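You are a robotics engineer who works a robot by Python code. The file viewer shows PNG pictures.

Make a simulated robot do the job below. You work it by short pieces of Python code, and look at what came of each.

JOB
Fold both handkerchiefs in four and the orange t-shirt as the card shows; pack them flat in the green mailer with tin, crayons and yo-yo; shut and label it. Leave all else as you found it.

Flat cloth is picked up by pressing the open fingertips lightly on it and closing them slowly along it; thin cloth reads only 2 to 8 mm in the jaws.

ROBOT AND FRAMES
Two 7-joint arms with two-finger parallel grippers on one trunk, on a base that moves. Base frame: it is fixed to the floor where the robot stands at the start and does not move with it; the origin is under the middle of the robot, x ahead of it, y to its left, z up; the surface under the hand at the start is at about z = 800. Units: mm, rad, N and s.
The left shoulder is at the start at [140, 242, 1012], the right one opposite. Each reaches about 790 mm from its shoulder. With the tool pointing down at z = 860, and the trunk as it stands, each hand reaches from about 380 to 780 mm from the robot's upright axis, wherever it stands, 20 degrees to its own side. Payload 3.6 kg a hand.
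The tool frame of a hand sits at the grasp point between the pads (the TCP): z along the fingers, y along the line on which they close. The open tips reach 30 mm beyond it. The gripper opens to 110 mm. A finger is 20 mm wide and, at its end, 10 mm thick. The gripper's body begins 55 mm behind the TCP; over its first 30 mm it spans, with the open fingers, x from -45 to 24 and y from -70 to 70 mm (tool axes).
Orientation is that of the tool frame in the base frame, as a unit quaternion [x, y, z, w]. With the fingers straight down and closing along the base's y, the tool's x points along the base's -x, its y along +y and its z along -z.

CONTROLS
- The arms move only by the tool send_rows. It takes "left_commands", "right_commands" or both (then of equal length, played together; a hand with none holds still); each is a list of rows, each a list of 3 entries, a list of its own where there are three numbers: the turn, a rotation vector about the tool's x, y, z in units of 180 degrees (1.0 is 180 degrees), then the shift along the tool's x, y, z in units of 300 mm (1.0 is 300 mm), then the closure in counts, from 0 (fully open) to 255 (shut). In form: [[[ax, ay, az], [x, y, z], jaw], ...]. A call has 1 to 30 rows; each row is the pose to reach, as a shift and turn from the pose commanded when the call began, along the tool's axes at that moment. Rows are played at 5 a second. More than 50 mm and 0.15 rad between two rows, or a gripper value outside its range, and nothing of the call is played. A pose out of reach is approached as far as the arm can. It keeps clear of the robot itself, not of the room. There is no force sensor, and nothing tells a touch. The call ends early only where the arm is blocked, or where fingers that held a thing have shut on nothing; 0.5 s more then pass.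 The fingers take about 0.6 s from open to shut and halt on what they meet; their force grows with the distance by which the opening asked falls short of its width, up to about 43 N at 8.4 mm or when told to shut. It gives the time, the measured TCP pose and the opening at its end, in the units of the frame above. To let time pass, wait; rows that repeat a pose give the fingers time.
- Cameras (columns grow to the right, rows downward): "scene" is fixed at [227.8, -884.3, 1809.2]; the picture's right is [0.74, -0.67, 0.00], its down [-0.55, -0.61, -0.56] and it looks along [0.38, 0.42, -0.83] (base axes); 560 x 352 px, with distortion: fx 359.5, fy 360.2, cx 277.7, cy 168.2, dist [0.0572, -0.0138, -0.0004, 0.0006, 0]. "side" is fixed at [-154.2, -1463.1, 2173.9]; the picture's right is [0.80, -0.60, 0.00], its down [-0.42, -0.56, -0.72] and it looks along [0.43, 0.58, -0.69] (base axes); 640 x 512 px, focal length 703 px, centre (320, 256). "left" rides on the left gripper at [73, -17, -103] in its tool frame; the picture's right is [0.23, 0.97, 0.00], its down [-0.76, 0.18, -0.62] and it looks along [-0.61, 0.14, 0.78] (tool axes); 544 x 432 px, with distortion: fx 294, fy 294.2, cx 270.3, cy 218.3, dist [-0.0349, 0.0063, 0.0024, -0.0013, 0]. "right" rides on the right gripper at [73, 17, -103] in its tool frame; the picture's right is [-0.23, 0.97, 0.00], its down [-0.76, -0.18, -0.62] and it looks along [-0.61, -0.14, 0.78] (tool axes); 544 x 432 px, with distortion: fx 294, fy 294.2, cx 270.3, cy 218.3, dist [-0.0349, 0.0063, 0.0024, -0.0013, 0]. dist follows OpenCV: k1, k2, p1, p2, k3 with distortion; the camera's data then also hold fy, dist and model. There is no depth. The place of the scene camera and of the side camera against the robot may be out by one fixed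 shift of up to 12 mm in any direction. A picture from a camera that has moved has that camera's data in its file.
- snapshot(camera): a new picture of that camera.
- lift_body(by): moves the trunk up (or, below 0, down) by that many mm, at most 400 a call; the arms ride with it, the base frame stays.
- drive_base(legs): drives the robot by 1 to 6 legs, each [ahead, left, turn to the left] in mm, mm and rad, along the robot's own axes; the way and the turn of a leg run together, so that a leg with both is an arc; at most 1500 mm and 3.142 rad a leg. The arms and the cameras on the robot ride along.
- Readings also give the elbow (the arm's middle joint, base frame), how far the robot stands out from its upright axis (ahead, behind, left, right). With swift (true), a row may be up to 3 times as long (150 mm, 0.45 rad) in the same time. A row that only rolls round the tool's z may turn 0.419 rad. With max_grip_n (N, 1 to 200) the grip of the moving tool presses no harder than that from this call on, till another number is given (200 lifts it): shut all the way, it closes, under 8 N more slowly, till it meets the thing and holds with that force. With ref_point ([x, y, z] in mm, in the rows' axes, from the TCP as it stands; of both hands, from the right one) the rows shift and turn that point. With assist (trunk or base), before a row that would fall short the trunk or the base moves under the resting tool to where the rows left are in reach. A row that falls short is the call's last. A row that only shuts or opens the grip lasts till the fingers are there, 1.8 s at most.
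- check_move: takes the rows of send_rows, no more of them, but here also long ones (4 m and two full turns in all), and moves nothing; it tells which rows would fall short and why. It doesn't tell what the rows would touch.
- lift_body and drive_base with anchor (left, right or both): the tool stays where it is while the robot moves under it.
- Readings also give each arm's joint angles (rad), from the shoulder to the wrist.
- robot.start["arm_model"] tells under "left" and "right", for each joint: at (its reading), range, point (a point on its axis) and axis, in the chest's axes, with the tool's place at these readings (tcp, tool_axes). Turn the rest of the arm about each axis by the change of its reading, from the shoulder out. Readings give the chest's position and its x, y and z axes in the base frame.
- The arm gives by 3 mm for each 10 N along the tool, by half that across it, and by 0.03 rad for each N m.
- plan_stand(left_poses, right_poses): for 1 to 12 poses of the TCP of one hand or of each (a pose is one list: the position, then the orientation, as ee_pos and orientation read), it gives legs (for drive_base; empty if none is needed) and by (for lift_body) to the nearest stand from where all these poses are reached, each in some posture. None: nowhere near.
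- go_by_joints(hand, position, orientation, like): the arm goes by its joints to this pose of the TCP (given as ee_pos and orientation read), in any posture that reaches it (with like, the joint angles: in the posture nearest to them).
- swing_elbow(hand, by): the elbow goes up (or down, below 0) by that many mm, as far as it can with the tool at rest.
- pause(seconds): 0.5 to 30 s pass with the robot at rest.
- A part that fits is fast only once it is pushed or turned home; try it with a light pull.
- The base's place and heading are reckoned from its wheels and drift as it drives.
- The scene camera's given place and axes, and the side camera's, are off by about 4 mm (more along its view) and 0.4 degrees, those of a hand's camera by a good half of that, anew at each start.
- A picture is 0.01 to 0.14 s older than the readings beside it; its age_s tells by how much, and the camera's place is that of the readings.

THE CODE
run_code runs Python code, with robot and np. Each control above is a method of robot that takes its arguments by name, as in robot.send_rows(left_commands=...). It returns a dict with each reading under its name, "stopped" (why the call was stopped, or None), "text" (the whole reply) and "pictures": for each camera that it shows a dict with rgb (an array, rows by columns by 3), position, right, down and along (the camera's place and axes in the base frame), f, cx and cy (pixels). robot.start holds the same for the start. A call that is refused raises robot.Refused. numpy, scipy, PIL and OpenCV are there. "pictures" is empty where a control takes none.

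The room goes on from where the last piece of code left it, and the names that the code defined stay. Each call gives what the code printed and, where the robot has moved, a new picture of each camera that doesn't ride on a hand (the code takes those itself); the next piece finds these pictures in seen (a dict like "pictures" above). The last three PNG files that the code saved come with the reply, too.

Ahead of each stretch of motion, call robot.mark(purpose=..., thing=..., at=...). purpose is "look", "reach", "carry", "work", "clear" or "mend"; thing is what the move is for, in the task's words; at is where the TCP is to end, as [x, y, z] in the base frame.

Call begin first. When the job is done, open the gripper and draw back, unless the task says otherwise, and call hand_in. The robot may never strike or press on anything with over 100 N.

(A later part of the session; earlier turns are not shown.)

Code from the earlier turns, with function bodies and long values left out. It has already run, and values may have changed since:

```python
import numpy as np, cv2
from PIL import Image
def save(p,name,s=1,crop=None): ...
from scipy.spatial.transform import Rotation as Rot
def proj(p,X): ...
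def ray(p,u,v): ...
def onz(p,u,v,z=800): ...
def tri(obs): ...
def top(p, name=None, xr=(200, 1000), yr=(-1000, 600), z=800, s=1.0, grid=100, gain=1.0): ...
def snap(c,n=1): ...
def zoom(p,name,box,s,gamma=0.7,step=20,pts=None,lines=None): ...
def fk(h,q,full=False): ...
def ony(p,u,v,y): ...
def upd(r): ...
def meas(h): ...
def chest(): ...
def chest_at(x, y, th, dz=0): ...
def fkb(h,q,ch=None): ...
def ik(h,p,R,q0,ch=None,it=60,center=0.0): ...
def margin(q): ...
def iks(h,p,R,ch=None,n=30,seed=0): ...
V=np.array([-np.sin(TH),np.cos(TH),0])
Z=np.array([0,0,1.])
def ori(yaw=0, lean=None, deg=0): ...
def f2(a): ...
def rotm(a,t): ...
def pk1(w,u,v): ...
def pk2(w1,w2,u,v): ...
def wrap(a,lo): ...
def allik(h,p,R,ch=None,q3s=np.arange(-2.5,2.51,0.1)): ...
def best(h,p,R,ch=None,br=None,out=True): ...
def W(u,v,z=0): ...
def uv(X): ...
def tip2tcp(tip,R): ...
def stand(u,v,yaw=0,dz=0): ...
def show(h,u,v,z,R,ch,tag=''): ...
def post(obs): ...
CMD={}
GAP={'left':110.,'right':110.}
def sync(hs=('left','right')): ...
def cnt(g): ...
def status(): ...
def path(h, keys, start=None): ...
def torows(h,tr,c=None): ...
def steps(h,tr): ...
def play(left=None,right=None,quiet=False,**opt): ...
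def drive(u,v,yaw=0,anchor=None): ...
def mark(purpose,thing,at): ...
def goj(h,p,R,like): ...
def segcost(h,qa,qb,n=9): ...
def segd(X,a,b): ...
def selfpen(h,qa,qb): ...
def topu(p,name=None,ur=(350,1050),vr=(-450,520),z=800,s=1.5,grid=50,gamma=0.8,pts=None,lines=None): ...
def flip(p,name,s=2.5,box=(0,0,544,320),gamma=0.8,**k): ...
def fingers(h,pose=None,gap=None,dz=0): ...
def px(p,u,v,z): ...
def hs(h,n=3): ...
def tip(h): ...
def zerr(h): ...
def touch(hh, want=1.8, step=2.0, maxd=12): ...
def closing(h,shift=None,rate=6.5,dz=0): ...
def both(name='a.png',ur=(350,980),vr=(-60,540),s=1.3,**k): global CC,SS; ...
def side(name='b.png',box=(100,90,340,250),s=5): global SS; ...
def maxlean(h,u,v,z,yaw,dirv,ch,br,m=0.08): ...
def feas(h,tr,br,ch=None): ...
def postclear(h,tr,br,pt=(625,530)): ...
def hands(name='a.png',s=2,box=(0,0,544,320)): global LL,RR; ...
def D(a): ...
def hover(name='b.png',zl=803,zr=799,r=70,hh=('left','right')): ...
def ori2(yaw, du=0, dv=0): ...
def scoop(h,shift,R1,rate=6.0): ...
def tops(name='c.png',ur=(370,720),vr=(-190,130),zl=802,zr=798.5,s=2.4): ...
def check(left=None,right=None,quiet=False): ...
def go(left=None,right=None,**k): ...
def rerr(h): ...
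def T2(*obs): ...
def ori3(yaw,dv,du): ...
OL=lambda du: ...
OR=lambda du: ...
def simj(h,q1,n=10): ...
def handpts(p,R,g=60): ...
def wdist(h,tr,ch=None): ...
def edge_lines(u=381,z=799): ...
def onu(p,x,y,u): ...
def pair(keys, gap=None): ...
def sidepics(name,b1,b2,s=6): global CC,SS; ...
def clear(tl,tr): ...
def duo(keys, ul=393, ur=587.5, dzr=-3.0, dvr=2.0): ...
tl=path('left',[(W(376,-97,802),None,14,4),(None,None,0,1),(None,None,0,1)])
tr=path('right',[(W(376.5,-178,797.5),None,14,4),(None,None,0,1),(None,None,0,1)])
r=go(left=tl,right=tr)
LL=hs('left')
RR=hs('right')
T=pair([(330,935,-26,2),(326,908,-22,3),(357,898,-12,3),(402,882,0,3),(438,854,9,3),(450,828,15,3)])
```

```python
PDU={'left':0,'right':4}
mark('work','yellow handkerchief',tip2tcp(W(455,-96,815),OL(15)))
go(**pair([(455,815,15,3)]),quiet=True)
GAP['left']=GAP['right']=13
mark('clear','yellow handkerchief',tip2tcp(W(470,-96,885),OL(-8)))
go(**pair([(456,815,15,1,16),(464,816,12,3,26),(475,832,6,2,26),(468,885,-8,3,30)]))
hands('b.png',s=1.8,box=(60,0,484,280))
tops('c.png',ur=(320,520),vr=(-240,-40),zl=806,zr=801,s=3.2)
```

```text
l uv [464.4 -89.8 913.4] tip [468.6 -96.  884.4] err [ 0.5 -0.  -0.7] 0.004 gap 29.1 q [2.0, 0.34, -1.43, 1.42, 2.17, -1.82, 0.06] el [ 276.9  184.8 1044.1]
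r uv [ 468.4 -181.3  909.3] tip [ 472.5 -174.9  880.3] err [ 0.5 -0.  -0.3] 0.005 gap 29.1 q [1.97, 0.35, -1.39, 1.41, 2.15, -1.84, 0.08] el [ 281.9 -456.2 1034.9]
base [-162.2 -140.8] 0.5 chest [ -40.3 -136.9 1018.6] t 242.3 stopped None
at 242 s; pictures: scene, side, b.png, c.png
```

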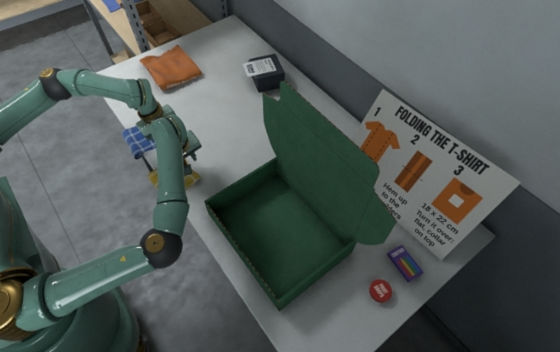

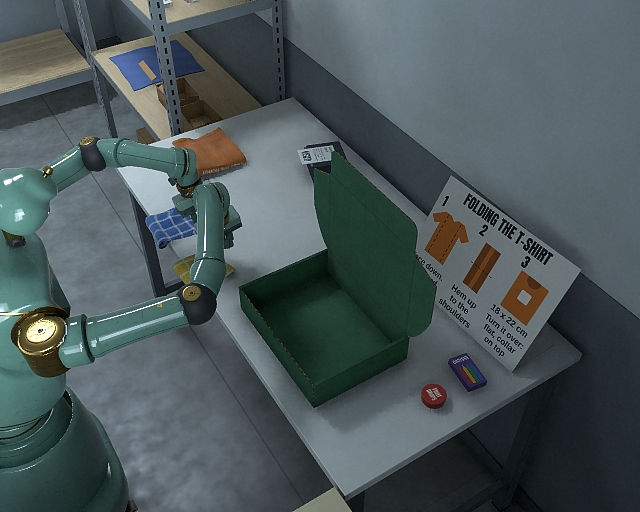

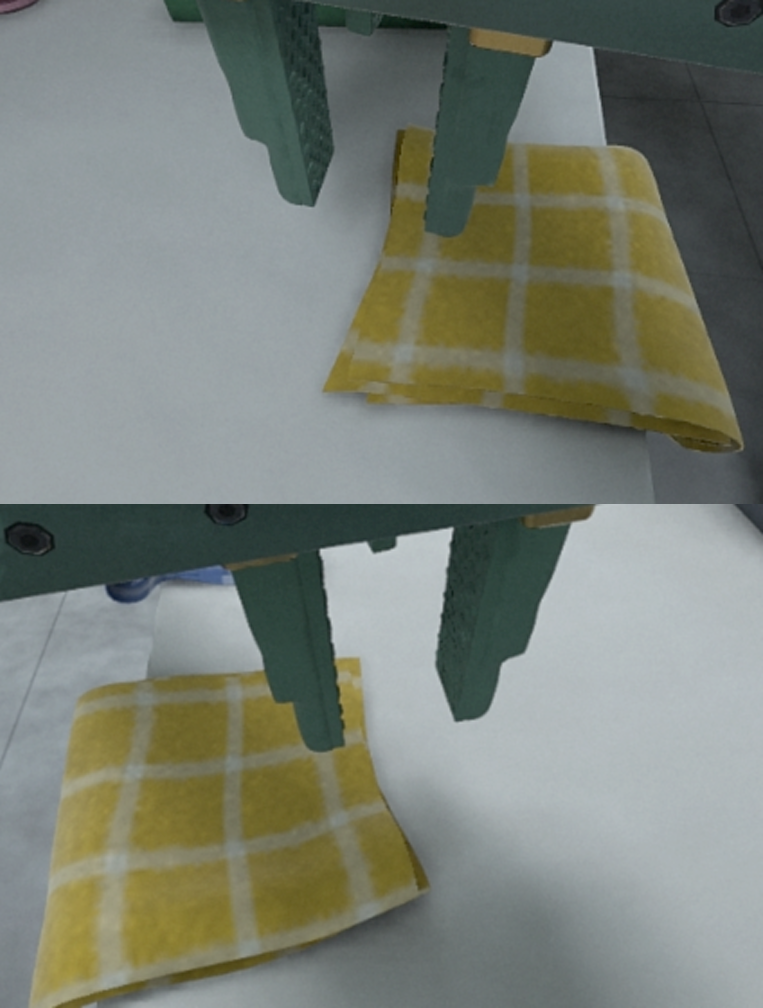

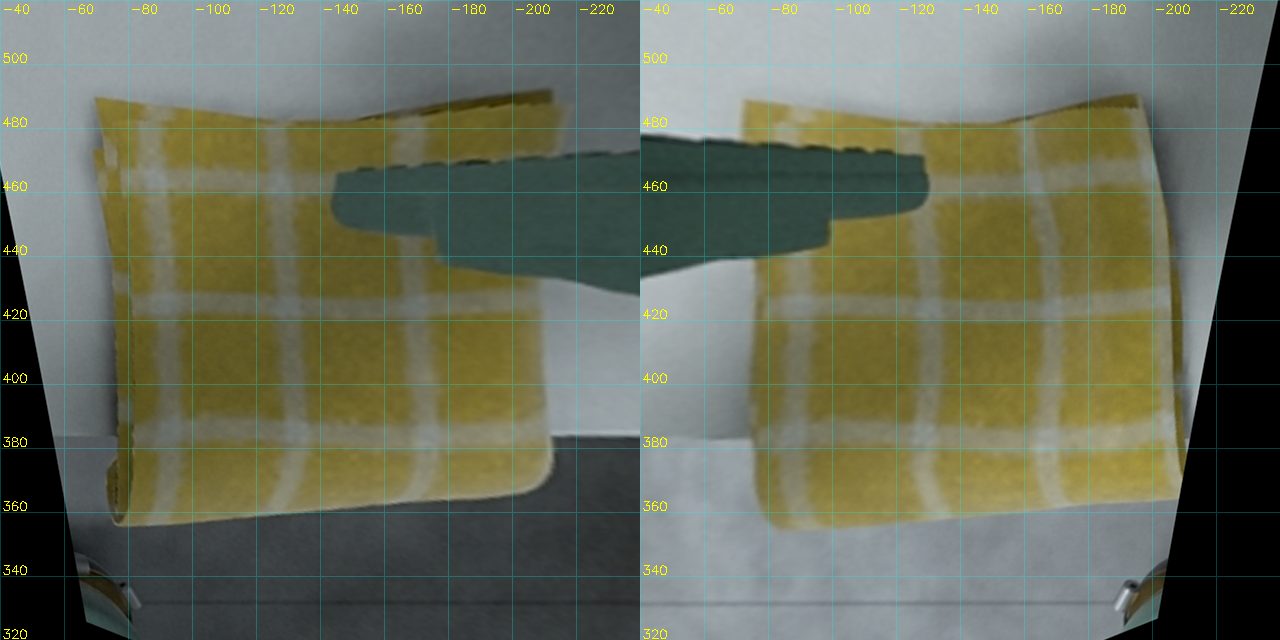

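```python
off=W(90,170,0)-W(-162,-141,0)
mark('reach','orange t-shirt',tip2tcp(W(655,240,905),ori2(0,0,-12)))
tl=path('left',[(W(400,30,915),ori3(-90,6,-5),30,5),(W(270,115,930),ori3(-90,0,0),30,7)])
tr=path('right',[(W(450,-150,900),ori2(55,0,-12),50,5),(W(650,235,905)-off,ori2(0,0,-12),80,7)])
print(clear(tl,tr))
go(left=tl,right=tr,quiet=True)
drive(90,170)
LL=hs('left');RR=hs('right')
Image.fromarray(np.vstack([flip(LL,None,1.6,(0,0,544,320)),flip(RR,None,1.6,(0,0,544,320))])).save('b.png')
topu(RR,'a.png',ur=(540,790),vr=(150,480),z=810,s=3.2,grid=20,lines=[uv(np.array(l)) for l in fingers('right') if len(l)==5])
side('c.png',(150,110,270,200),8)
```

```text
[43, 58, 69, 80, 87, 91, 95, 99, 107, 113, 109, 101]
l uv [535.5 418.3 959.4] tip [535.4 418.3 929.4] err [0. 0. 0.] 0.0 gap 29.1 q [2.37, 1.05, -1.59, 2.2, 2.73, -2.17, 0.35] el [ 405.3  668.8 1089.9]
r uv [659.9 219.7 934.1] tip [659.9 226.  904.8] err [0. 0. 0.] 0.0 gap 80.0 q [2.28, 0.11, -1.74, 1.36, 2.51, -1.6, 1.68] el [ 529.   -79.1 1121.2]
base [ 97.5 170.9] -0.7 chest [ 219.6  173.  1018.7] t 249.9 stopped None
at 250 s; pictures: scene, side, b.png, a.png, c.png
```

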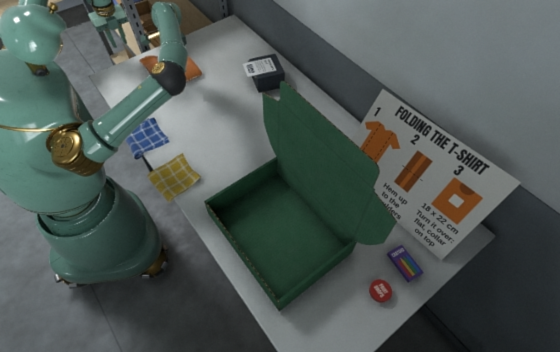

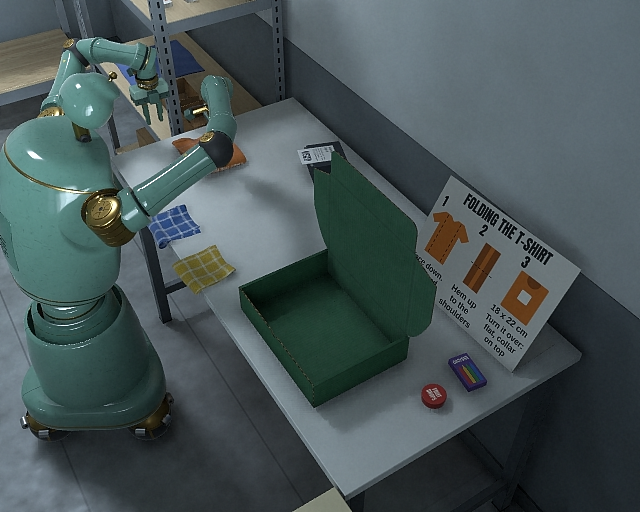

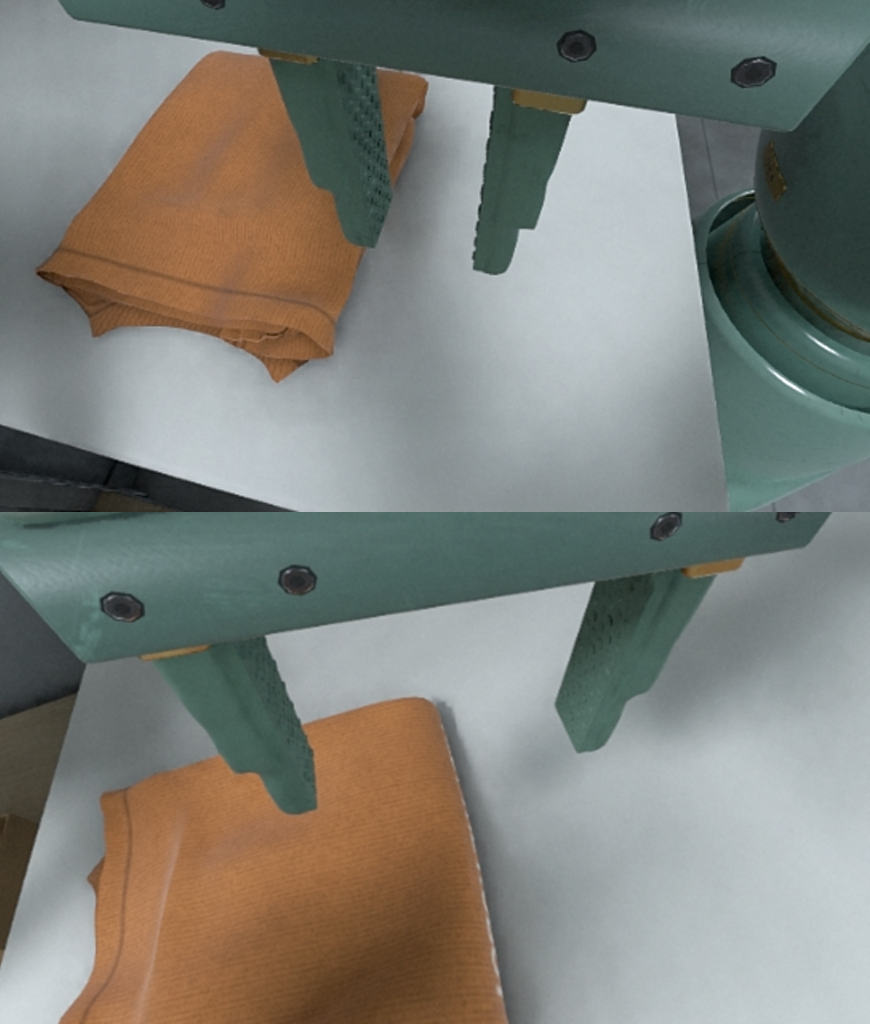

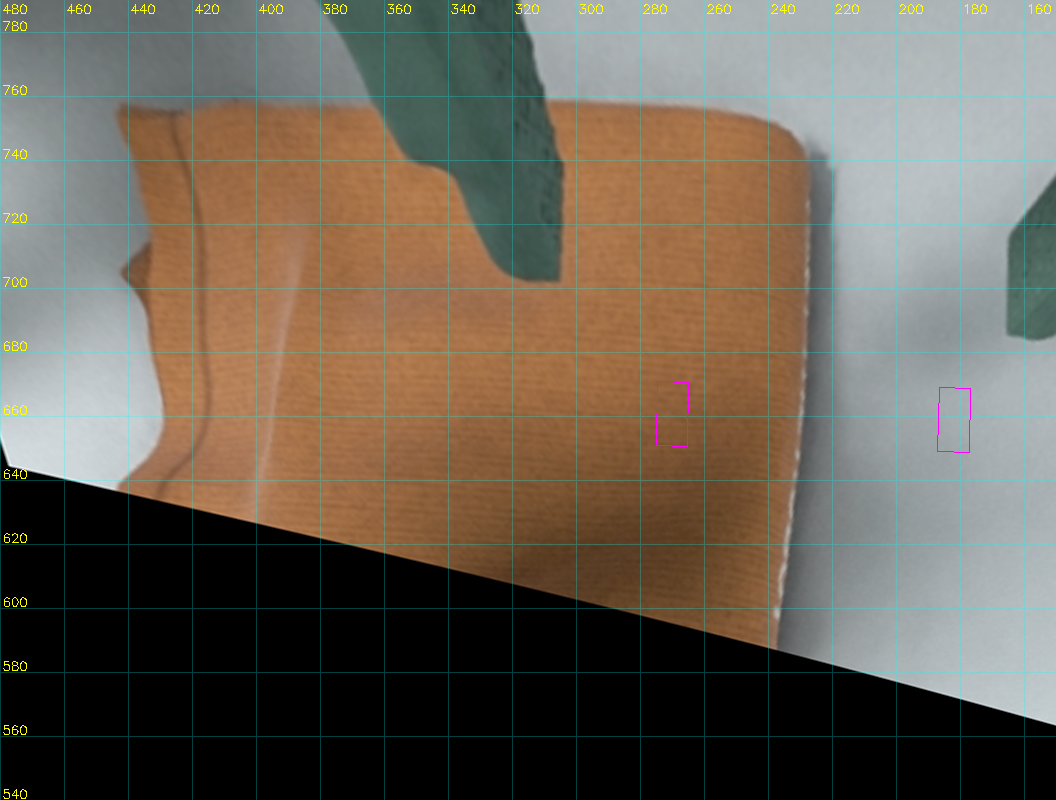

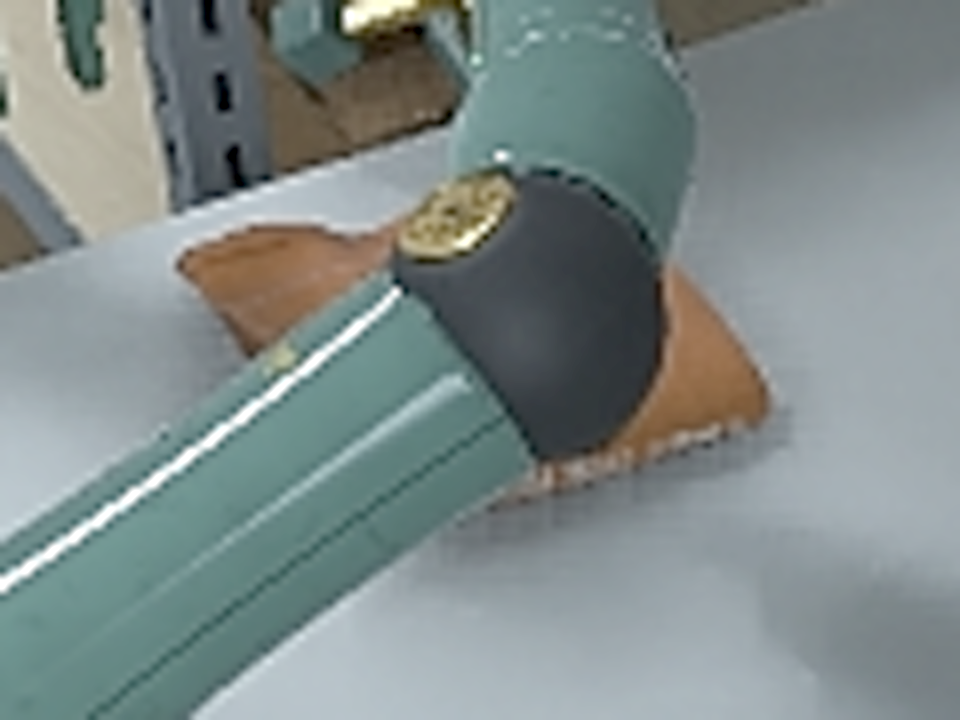

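```python
def Rsh(th): return Rot.from_euler('z',np.radians(-4))*ori2(0,0,-th)
def nvec(th): return Rot.from_euler('z',np.radians(-4)).apply(V*np.cos(np.radians(th))+Z*np.sin(np.radians(th)))
Pin=W(661,271,815)
mark('reach','orange t-shirt',tip2tcp(Pin-28*nvec(8),Rsh(8)))
go(right=path('right',[(Pin+30*Z-28*nvec(8),Rsh(8),56,4),(Pin-28*nvec(8),None,None,4)]),quiet=True)
print(zerr('right'))
touch(['right'],want=1.8,maxd=12); status()
RR=hs('right'); LL=hs('left'); flip(RR,'a.png',2.4,(40,0,500,300)); flip(LL,'b.png',3,(250,60,544,320))
```

```text
0.3
{'right': (809.1, -0.2)}
{'right': (807.1, 0.2)}
{'right': (805.1, 0.3)}
{'right': (803.1, 0.7)}
{'right': (802.0, 0.2)}
{'right': (800.0, 1.6)}
l uv [535.6 417.8 959.5] tip [535.6 417.8 929.5] err [ 0.1 -0.5  0.1] 0.0 gap 29.1 q [2.37, 1.05, -1.59, 2.2, 2.73, -2.17, 0.35] el [ 405.3  668.8 1089.9]
r uv [659.3 238.4 831.3] tip [659.5 242.6 801.6] err [ 0.6 -0.8  1.6] 0.004 gap 56.1 q [2.12, 0.01, -1.84, 1.34, 2.31, -1.46, 1.74] el [ 542.3  -48.9 1069.9]
base [ 97.5 170.8] -0.7 chest [ 219.6  172.7 1018.7] t 255.6 stopped None
at 256 s; pictures: scene, side, a.png, b.png
```

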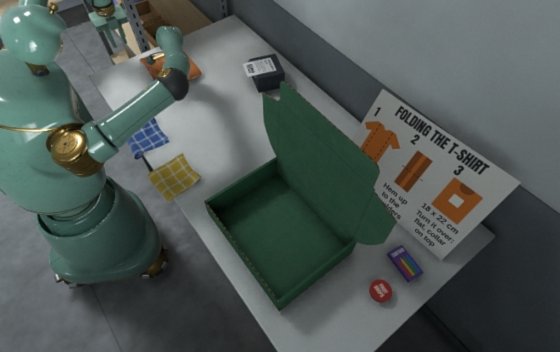

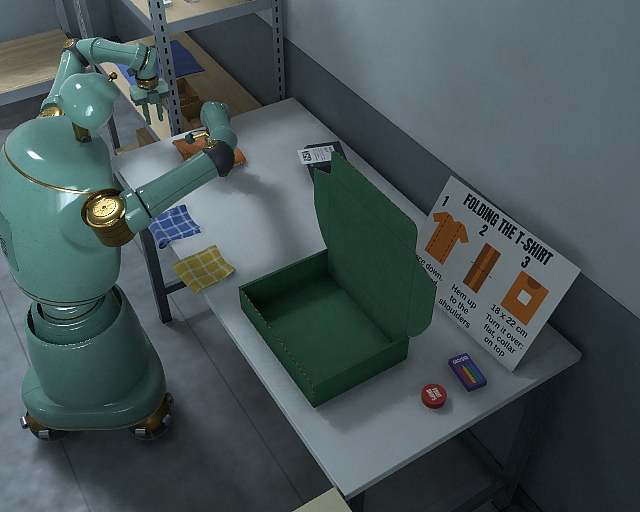

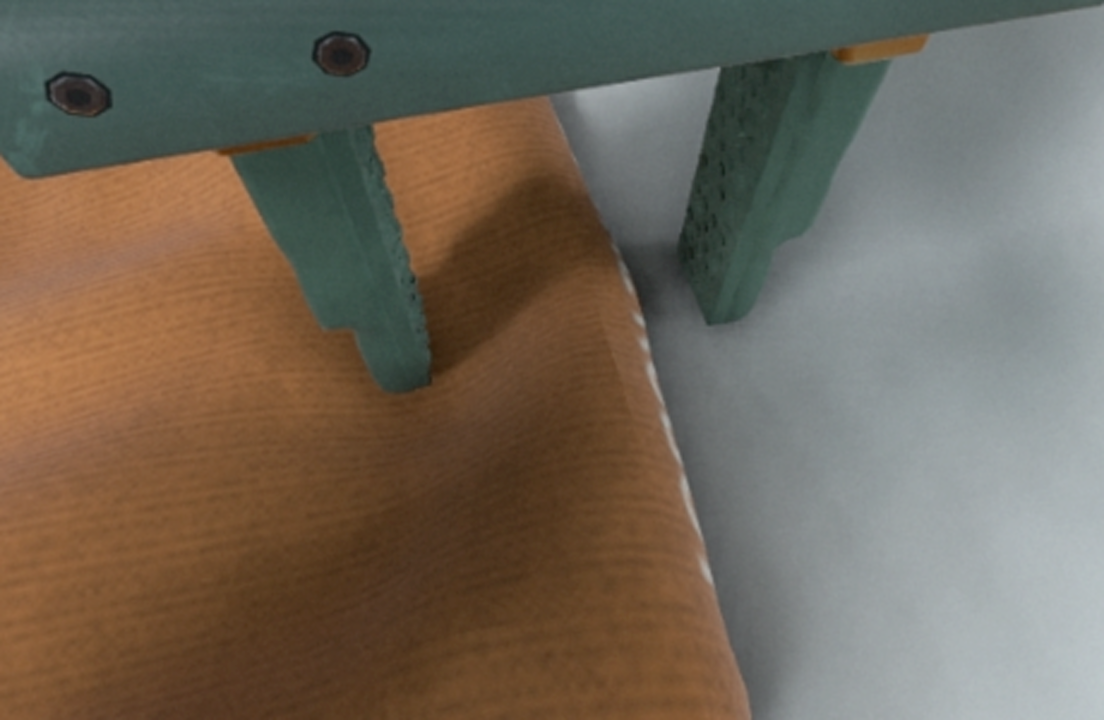

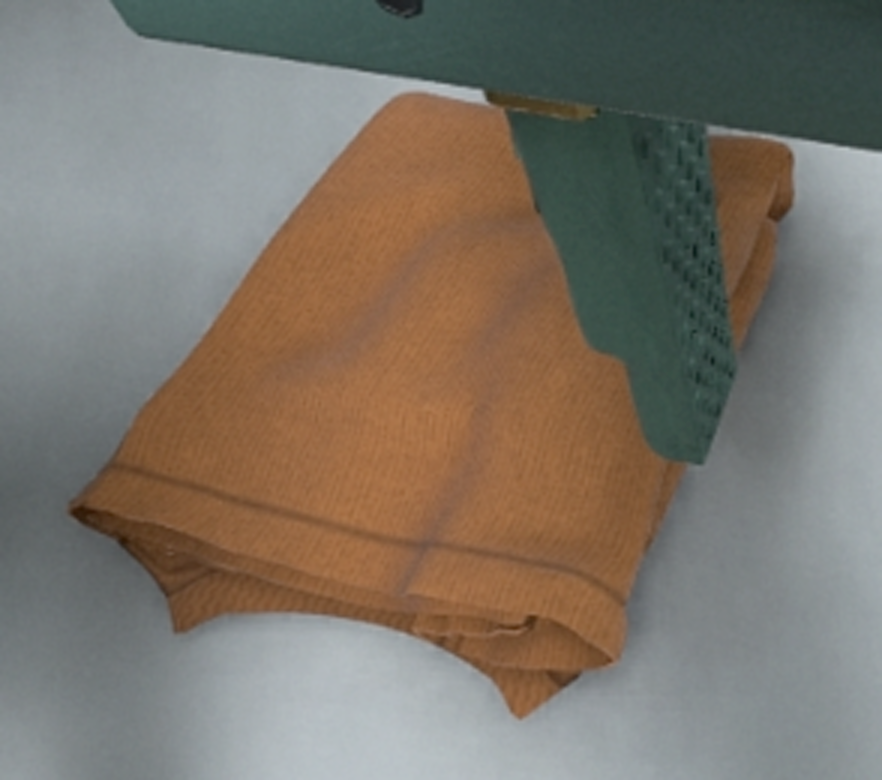

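```python
Pin=tip('right')+28*nvec(8)+0.4*Z
keys=[]
for g in (50,44,38,32,26,20):
    th=np.degrees(np.arcsin(8.6/(g+5))); keys.append((Pin-g/2*nvec(th),Rsh(th),g,1))
keys+=[(Pin-8*nvec(23),Rsh(23),14,1),(None,None,0,1),(None,None,0,1)]
mark('work','orange t-shirt',tip2tcp(keys[-3][0],Rsh(23)))
r=go(right=path('right',keys))
RR=hs('right'); LL=hs('left'); flip(RR,'a.png',2.4,(40,0,500,300)); flip(LL,'b.png',3,(250,60,544,320))
```

```text
l uv [535.5 417.7 959.6] tip [535.5 417.7 929.6] err [ 0.1 -0.6  0.2] 0.0 gap 29.1 q [2.37, 1.05, -1.59, 2.2, 2.73, -2.17, 0.35] el [ 405.3  668.8 1089.9]
r uv [659.9 251.6 830.9] tip [660.7 263.3 803.3] err [ 0.2 -0.4  2.1] 0.003 gap 7.1 q [2.03, 0.14, -1.75, 1.46, 2.13, -1.21, 1.66] el [ 545.7  -88.8 1044.1]
base [ 97.5 170.8] -0.7 chest [ 219.5  172.6 1018.7] t 262.7 stopped None
at 263 s; pictures: scene, side, a.png, b.png
```

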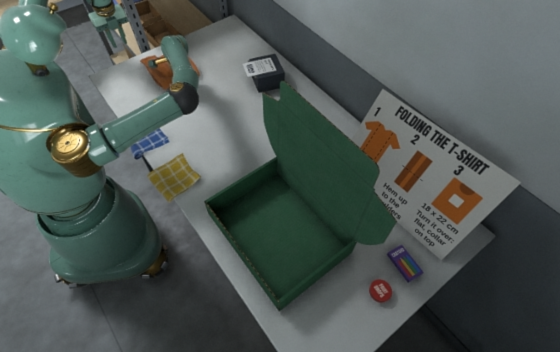

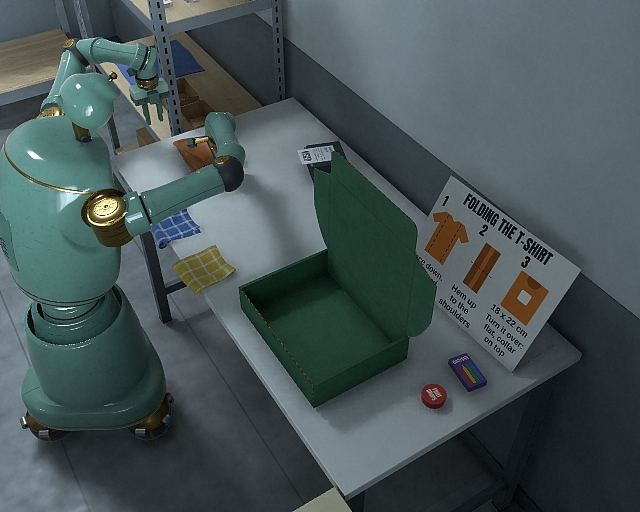

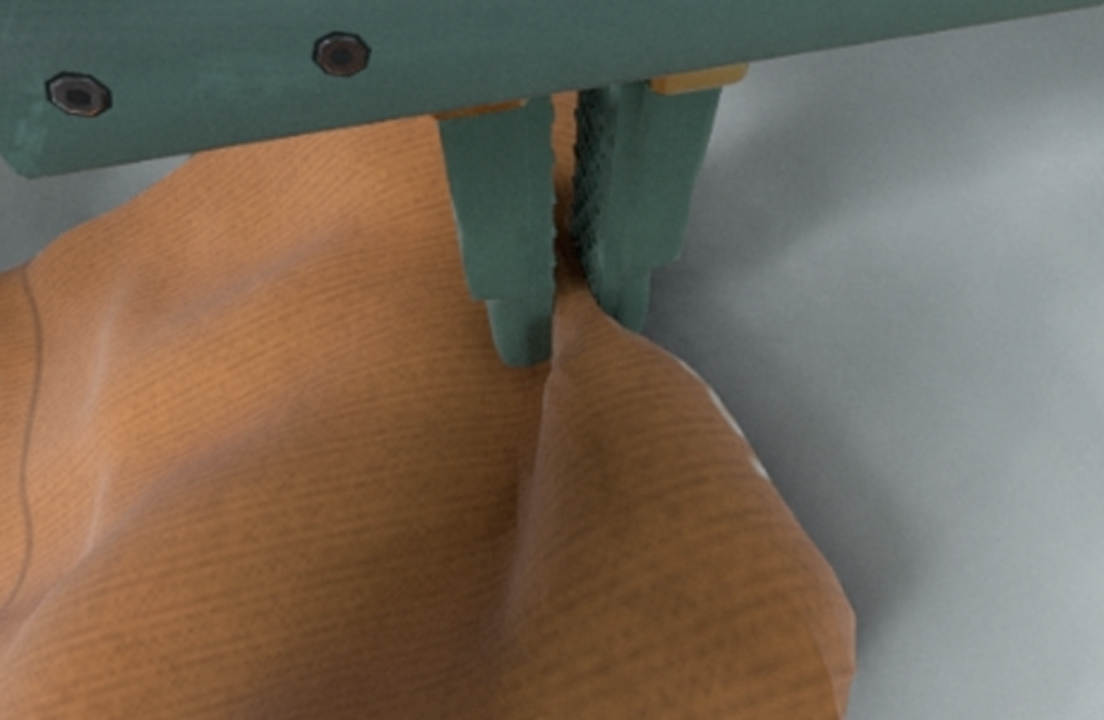

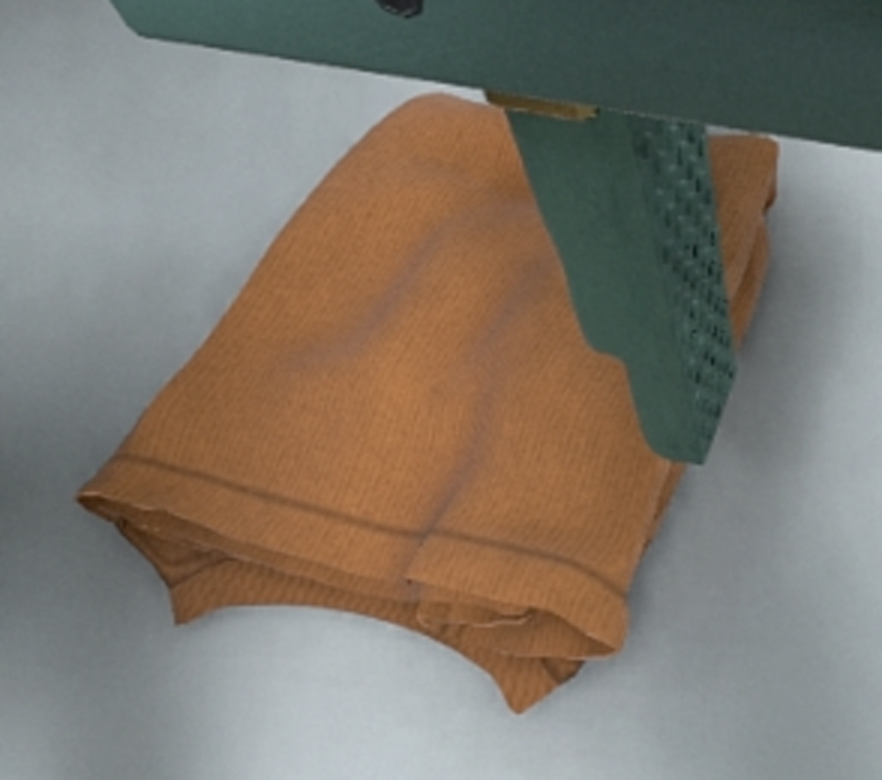

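```python
mark('carry','orange t-shirt',tip2tcp(W(640,270,1030),ori2(0,-10,-8)))
tr=path('right',[(W(661,265,830),None,None,3),(W(658,280,920),ori2(-2,-3,-18),None,5),(W(640,272,1030),ori2(0,-10,-8),None,6)])
print(wdist('right',tr),clear([CMD['left']+(30,)]*len(tr),tr))
go(right=tr)
RR=hs('right'); LL=hs('left'); flip(RR,'a.png',2,(0,0,544,320)); flip(LL,'b.png',2,(0,0,544,320))
sidepics('c.png',(110,0,250,130),(150,70,290,200),s=5)
```

```text
[487, 488, 488, 491, 495, 501, 506, 512, 515, 519, 523, 527, 530, 534] [117, 111, 105, 95, 84, 72, 61, 57, 53, 49, 49, 47, 43, 43]
l uv [535.7 417.8 959. ] tip [535.6 417.9 929. ] err [ 0.2 -0.5 -0.4] 0.002 gap 29.1 q [2.37, 1.05, -1.59, 2.2, 2.74, -2.17, 0.36] el [ 406.1  668.9 1089.9]
r uv [ 635.   267.3 1058.7] tip [ 640.2  271.4 1029.4] err [ 0.2 -0.6 -0.6] 0.002 gap 6.8 q [2.52, -0.08, -1.63, 1.16, 2.63, -1.85, 1.84] el [ 490.7  -20.3 1186.8]
base [ 97.5 170.8] -0.7 chest [ 220.   172.8 1017.9] t 266.1 stopped None
at 268 s; pictures: scene, side, a.png, b.png, c.png
```

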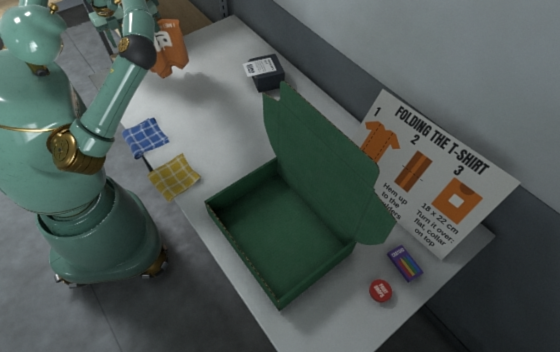

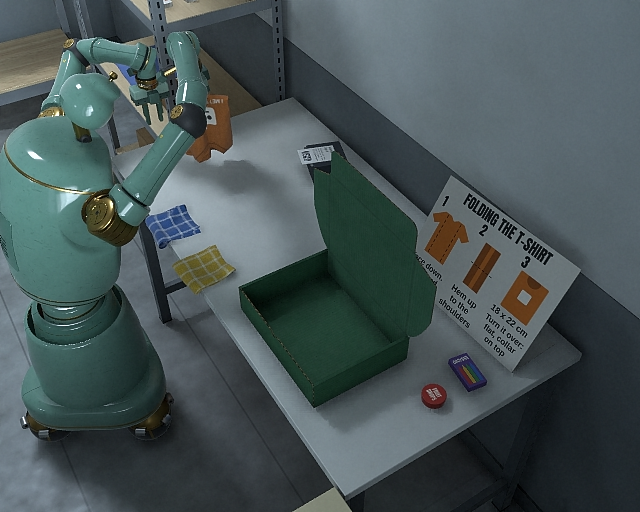

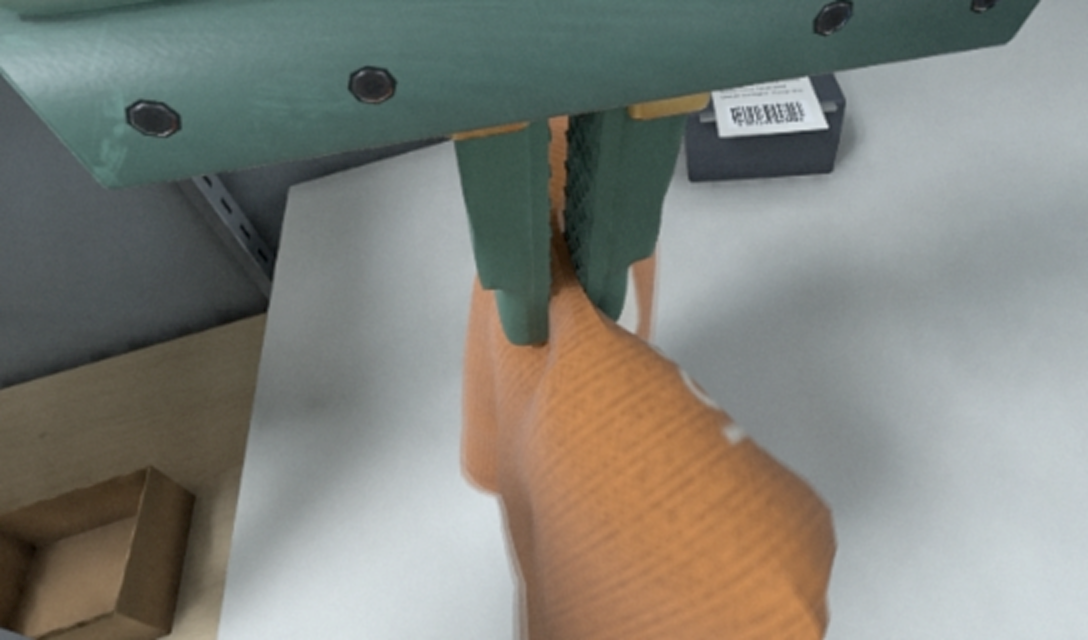

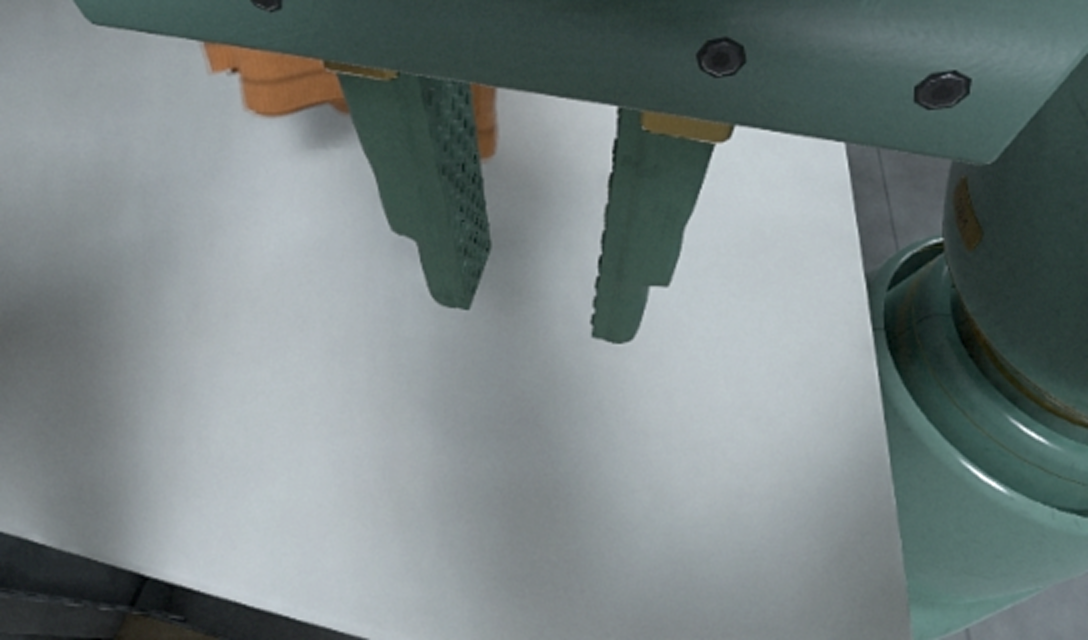

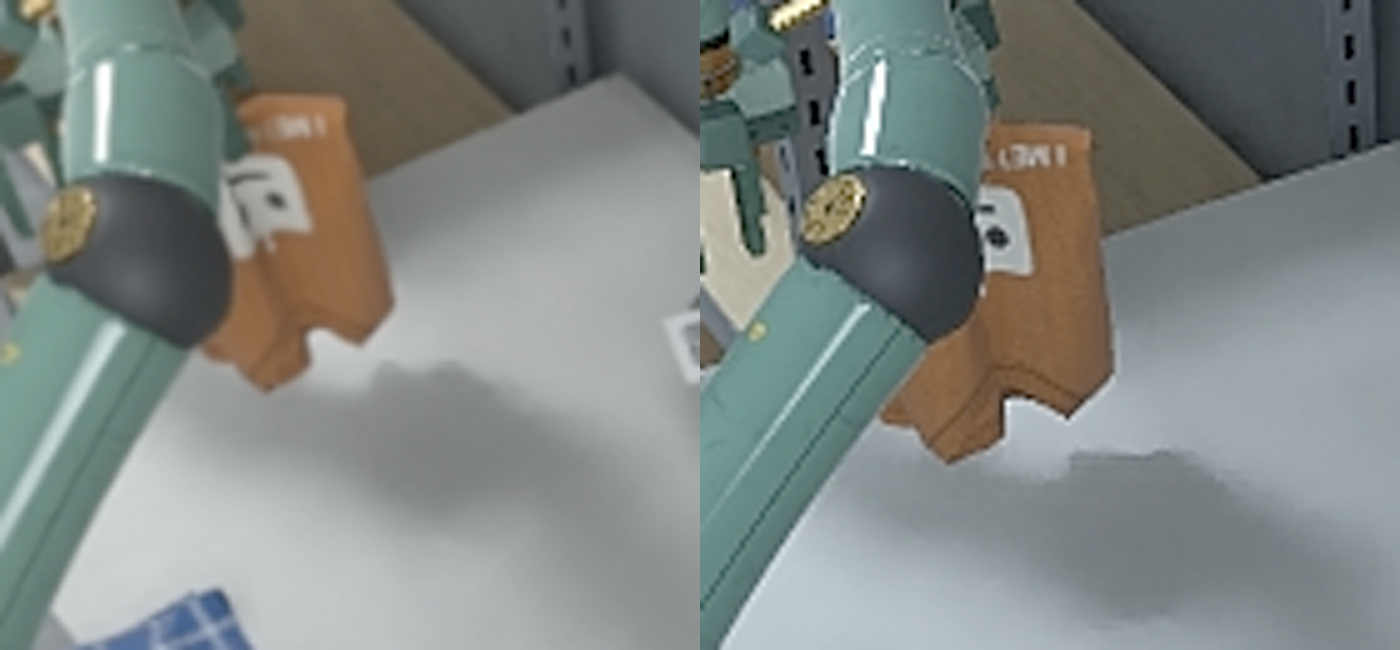

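```python
LL=hs('left',1); SS=snap('side',4); CC=snap('scene',4)
zoom(LL,'a.png',(260,200,480,320),5,step=20)
Image.fromarray(np.hstack([zoom(CC,None,(140,10,200,90),10,step=10),zoom(SS,None,(180,90,240,170),10,step=10)])).save('b.png')
print(uv(LL['position']))
```

```text
[ 517.8  491.6 1061.2]
at 268 s; pictures: a.png, b.png
```

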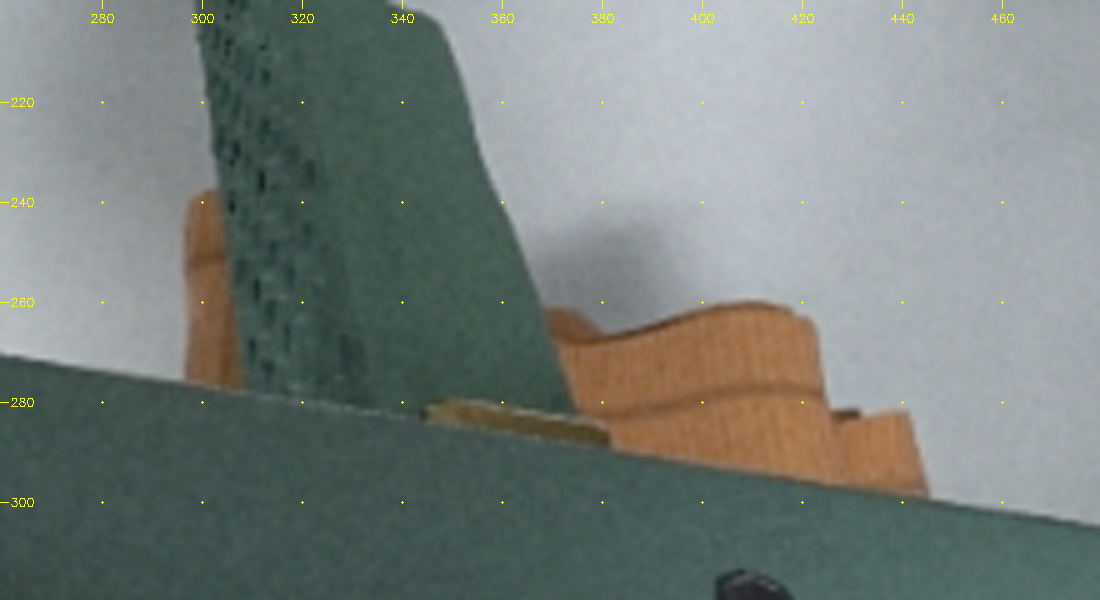

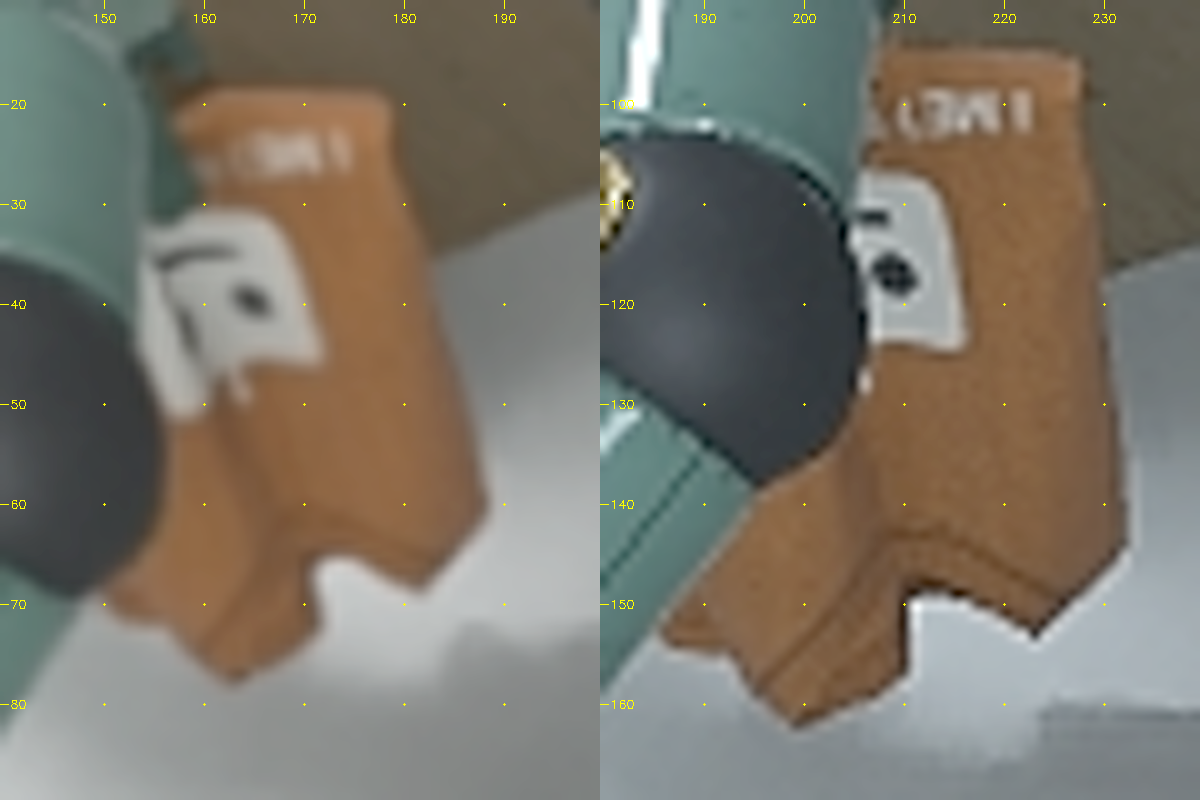

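```python
print('collar far tip',T2((CC,181.7,68.7),(SS,223.2,153.3),(LL,372,261)))
print('shoulder far',T2((CC,188.5,61),(SS,232.5,144),(LL,440,282)))
print('collar near tip',T2((CC,162.8,78),(SS,199.2,162.3)))
print('roll far top',T2((CC,178.5,19.5),(SS,227.5,95.5)))
def onv(p,x,y,v):
    d=ray(p,x,y); t=(v-p['position']@V)/(d@V); return uv(p['position']+t*d)
for v in (285,300,315): print(v,onv(LL,421,263,v),onv(LL,408,260,v),onv(LL,378,268,v),onv(LL,300,238,v))
print(onv(SS,186,153,290),onv(CC,150,70,290))
```

```text
collar far tip ([686.039556328733, 277.1081033868863, 834.210343122935], [2.2, 7.0, 6.2])
shoulder far ([733.0438681302254, 288.27107111657665, 854.1969062135333], [11.3, 3.2, 13.3])
collar near tip ([590.1666809865553, 232.2639661810135, 869.4673973793656], [2.0, 2.0])
roll far top ([690.4088561585805, 188.97474730364272, 1094.7449615152177], [0.6, 0.6])
285 [738.3 285.  830.5] [722.3 285.  828.9] [678.8 285.  849.1] [594.5 285.  821. ]
300 [722.3 300.  847.3] [707.5 300.  845.8] [667.1 300.  864.5] [588.9 300.  838.4]
315 [706.2 315.  864. ] [692.6 315.  862.7] [655.4 315.  879.9] [583.4 315.  855.8]
[573.9 290.  874. ] [568.  290.  880.2]
at 268 s; pictures: none, as the robot has not moved
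```

```python
mark('carry','orange t-shirt',tip2tcp(W(560,-565,1105),ori2(90,-25,0)))
tr=path('right',[(W(635,180,1075),ori2(35,-18,-4),None,6),(W(632,36,1105),ori2(90,-25,0),None,9)])
go(right=tr,quiet=True)
drive(20,-430)
RR=hs('right',1); LL=hs('left',1); flip(RR,'a.png',2,(0,0,544,330)); flip(LL,'b.png',2,(0,0,544,330))
sidepics('c.png',(170,80,400,320),(210,150,440,390),s=3)
```

```text
l uv [ 457.  -176.7  959.8] tip [ 457.  -176.7  929.8] err [0. 0. 0.] 0.0 gap 29.1 q [2.36, 1.05, -1.59, 2.2, 2.73, -2.17, 0.35] el [ 317.1   69.7 1090.9]
r uv [ 555.8 -555.8 1132.3] tip [ 568.4 -555.1 1105.1] err [0. 0. 0.] 0.0 gap 6.2 q [2.47, 0.55, -1.29, 1.73, 2.65, -2.41, 0.56] el [ 412.9 -807.  1167.9]
base [  32.1 -437.8] 1.7 chest [ 150.7 -433.8 1019.3] t 275.2 stopped None
at 277 s; pictures: scene, side, a.png, b.png, c.png
```

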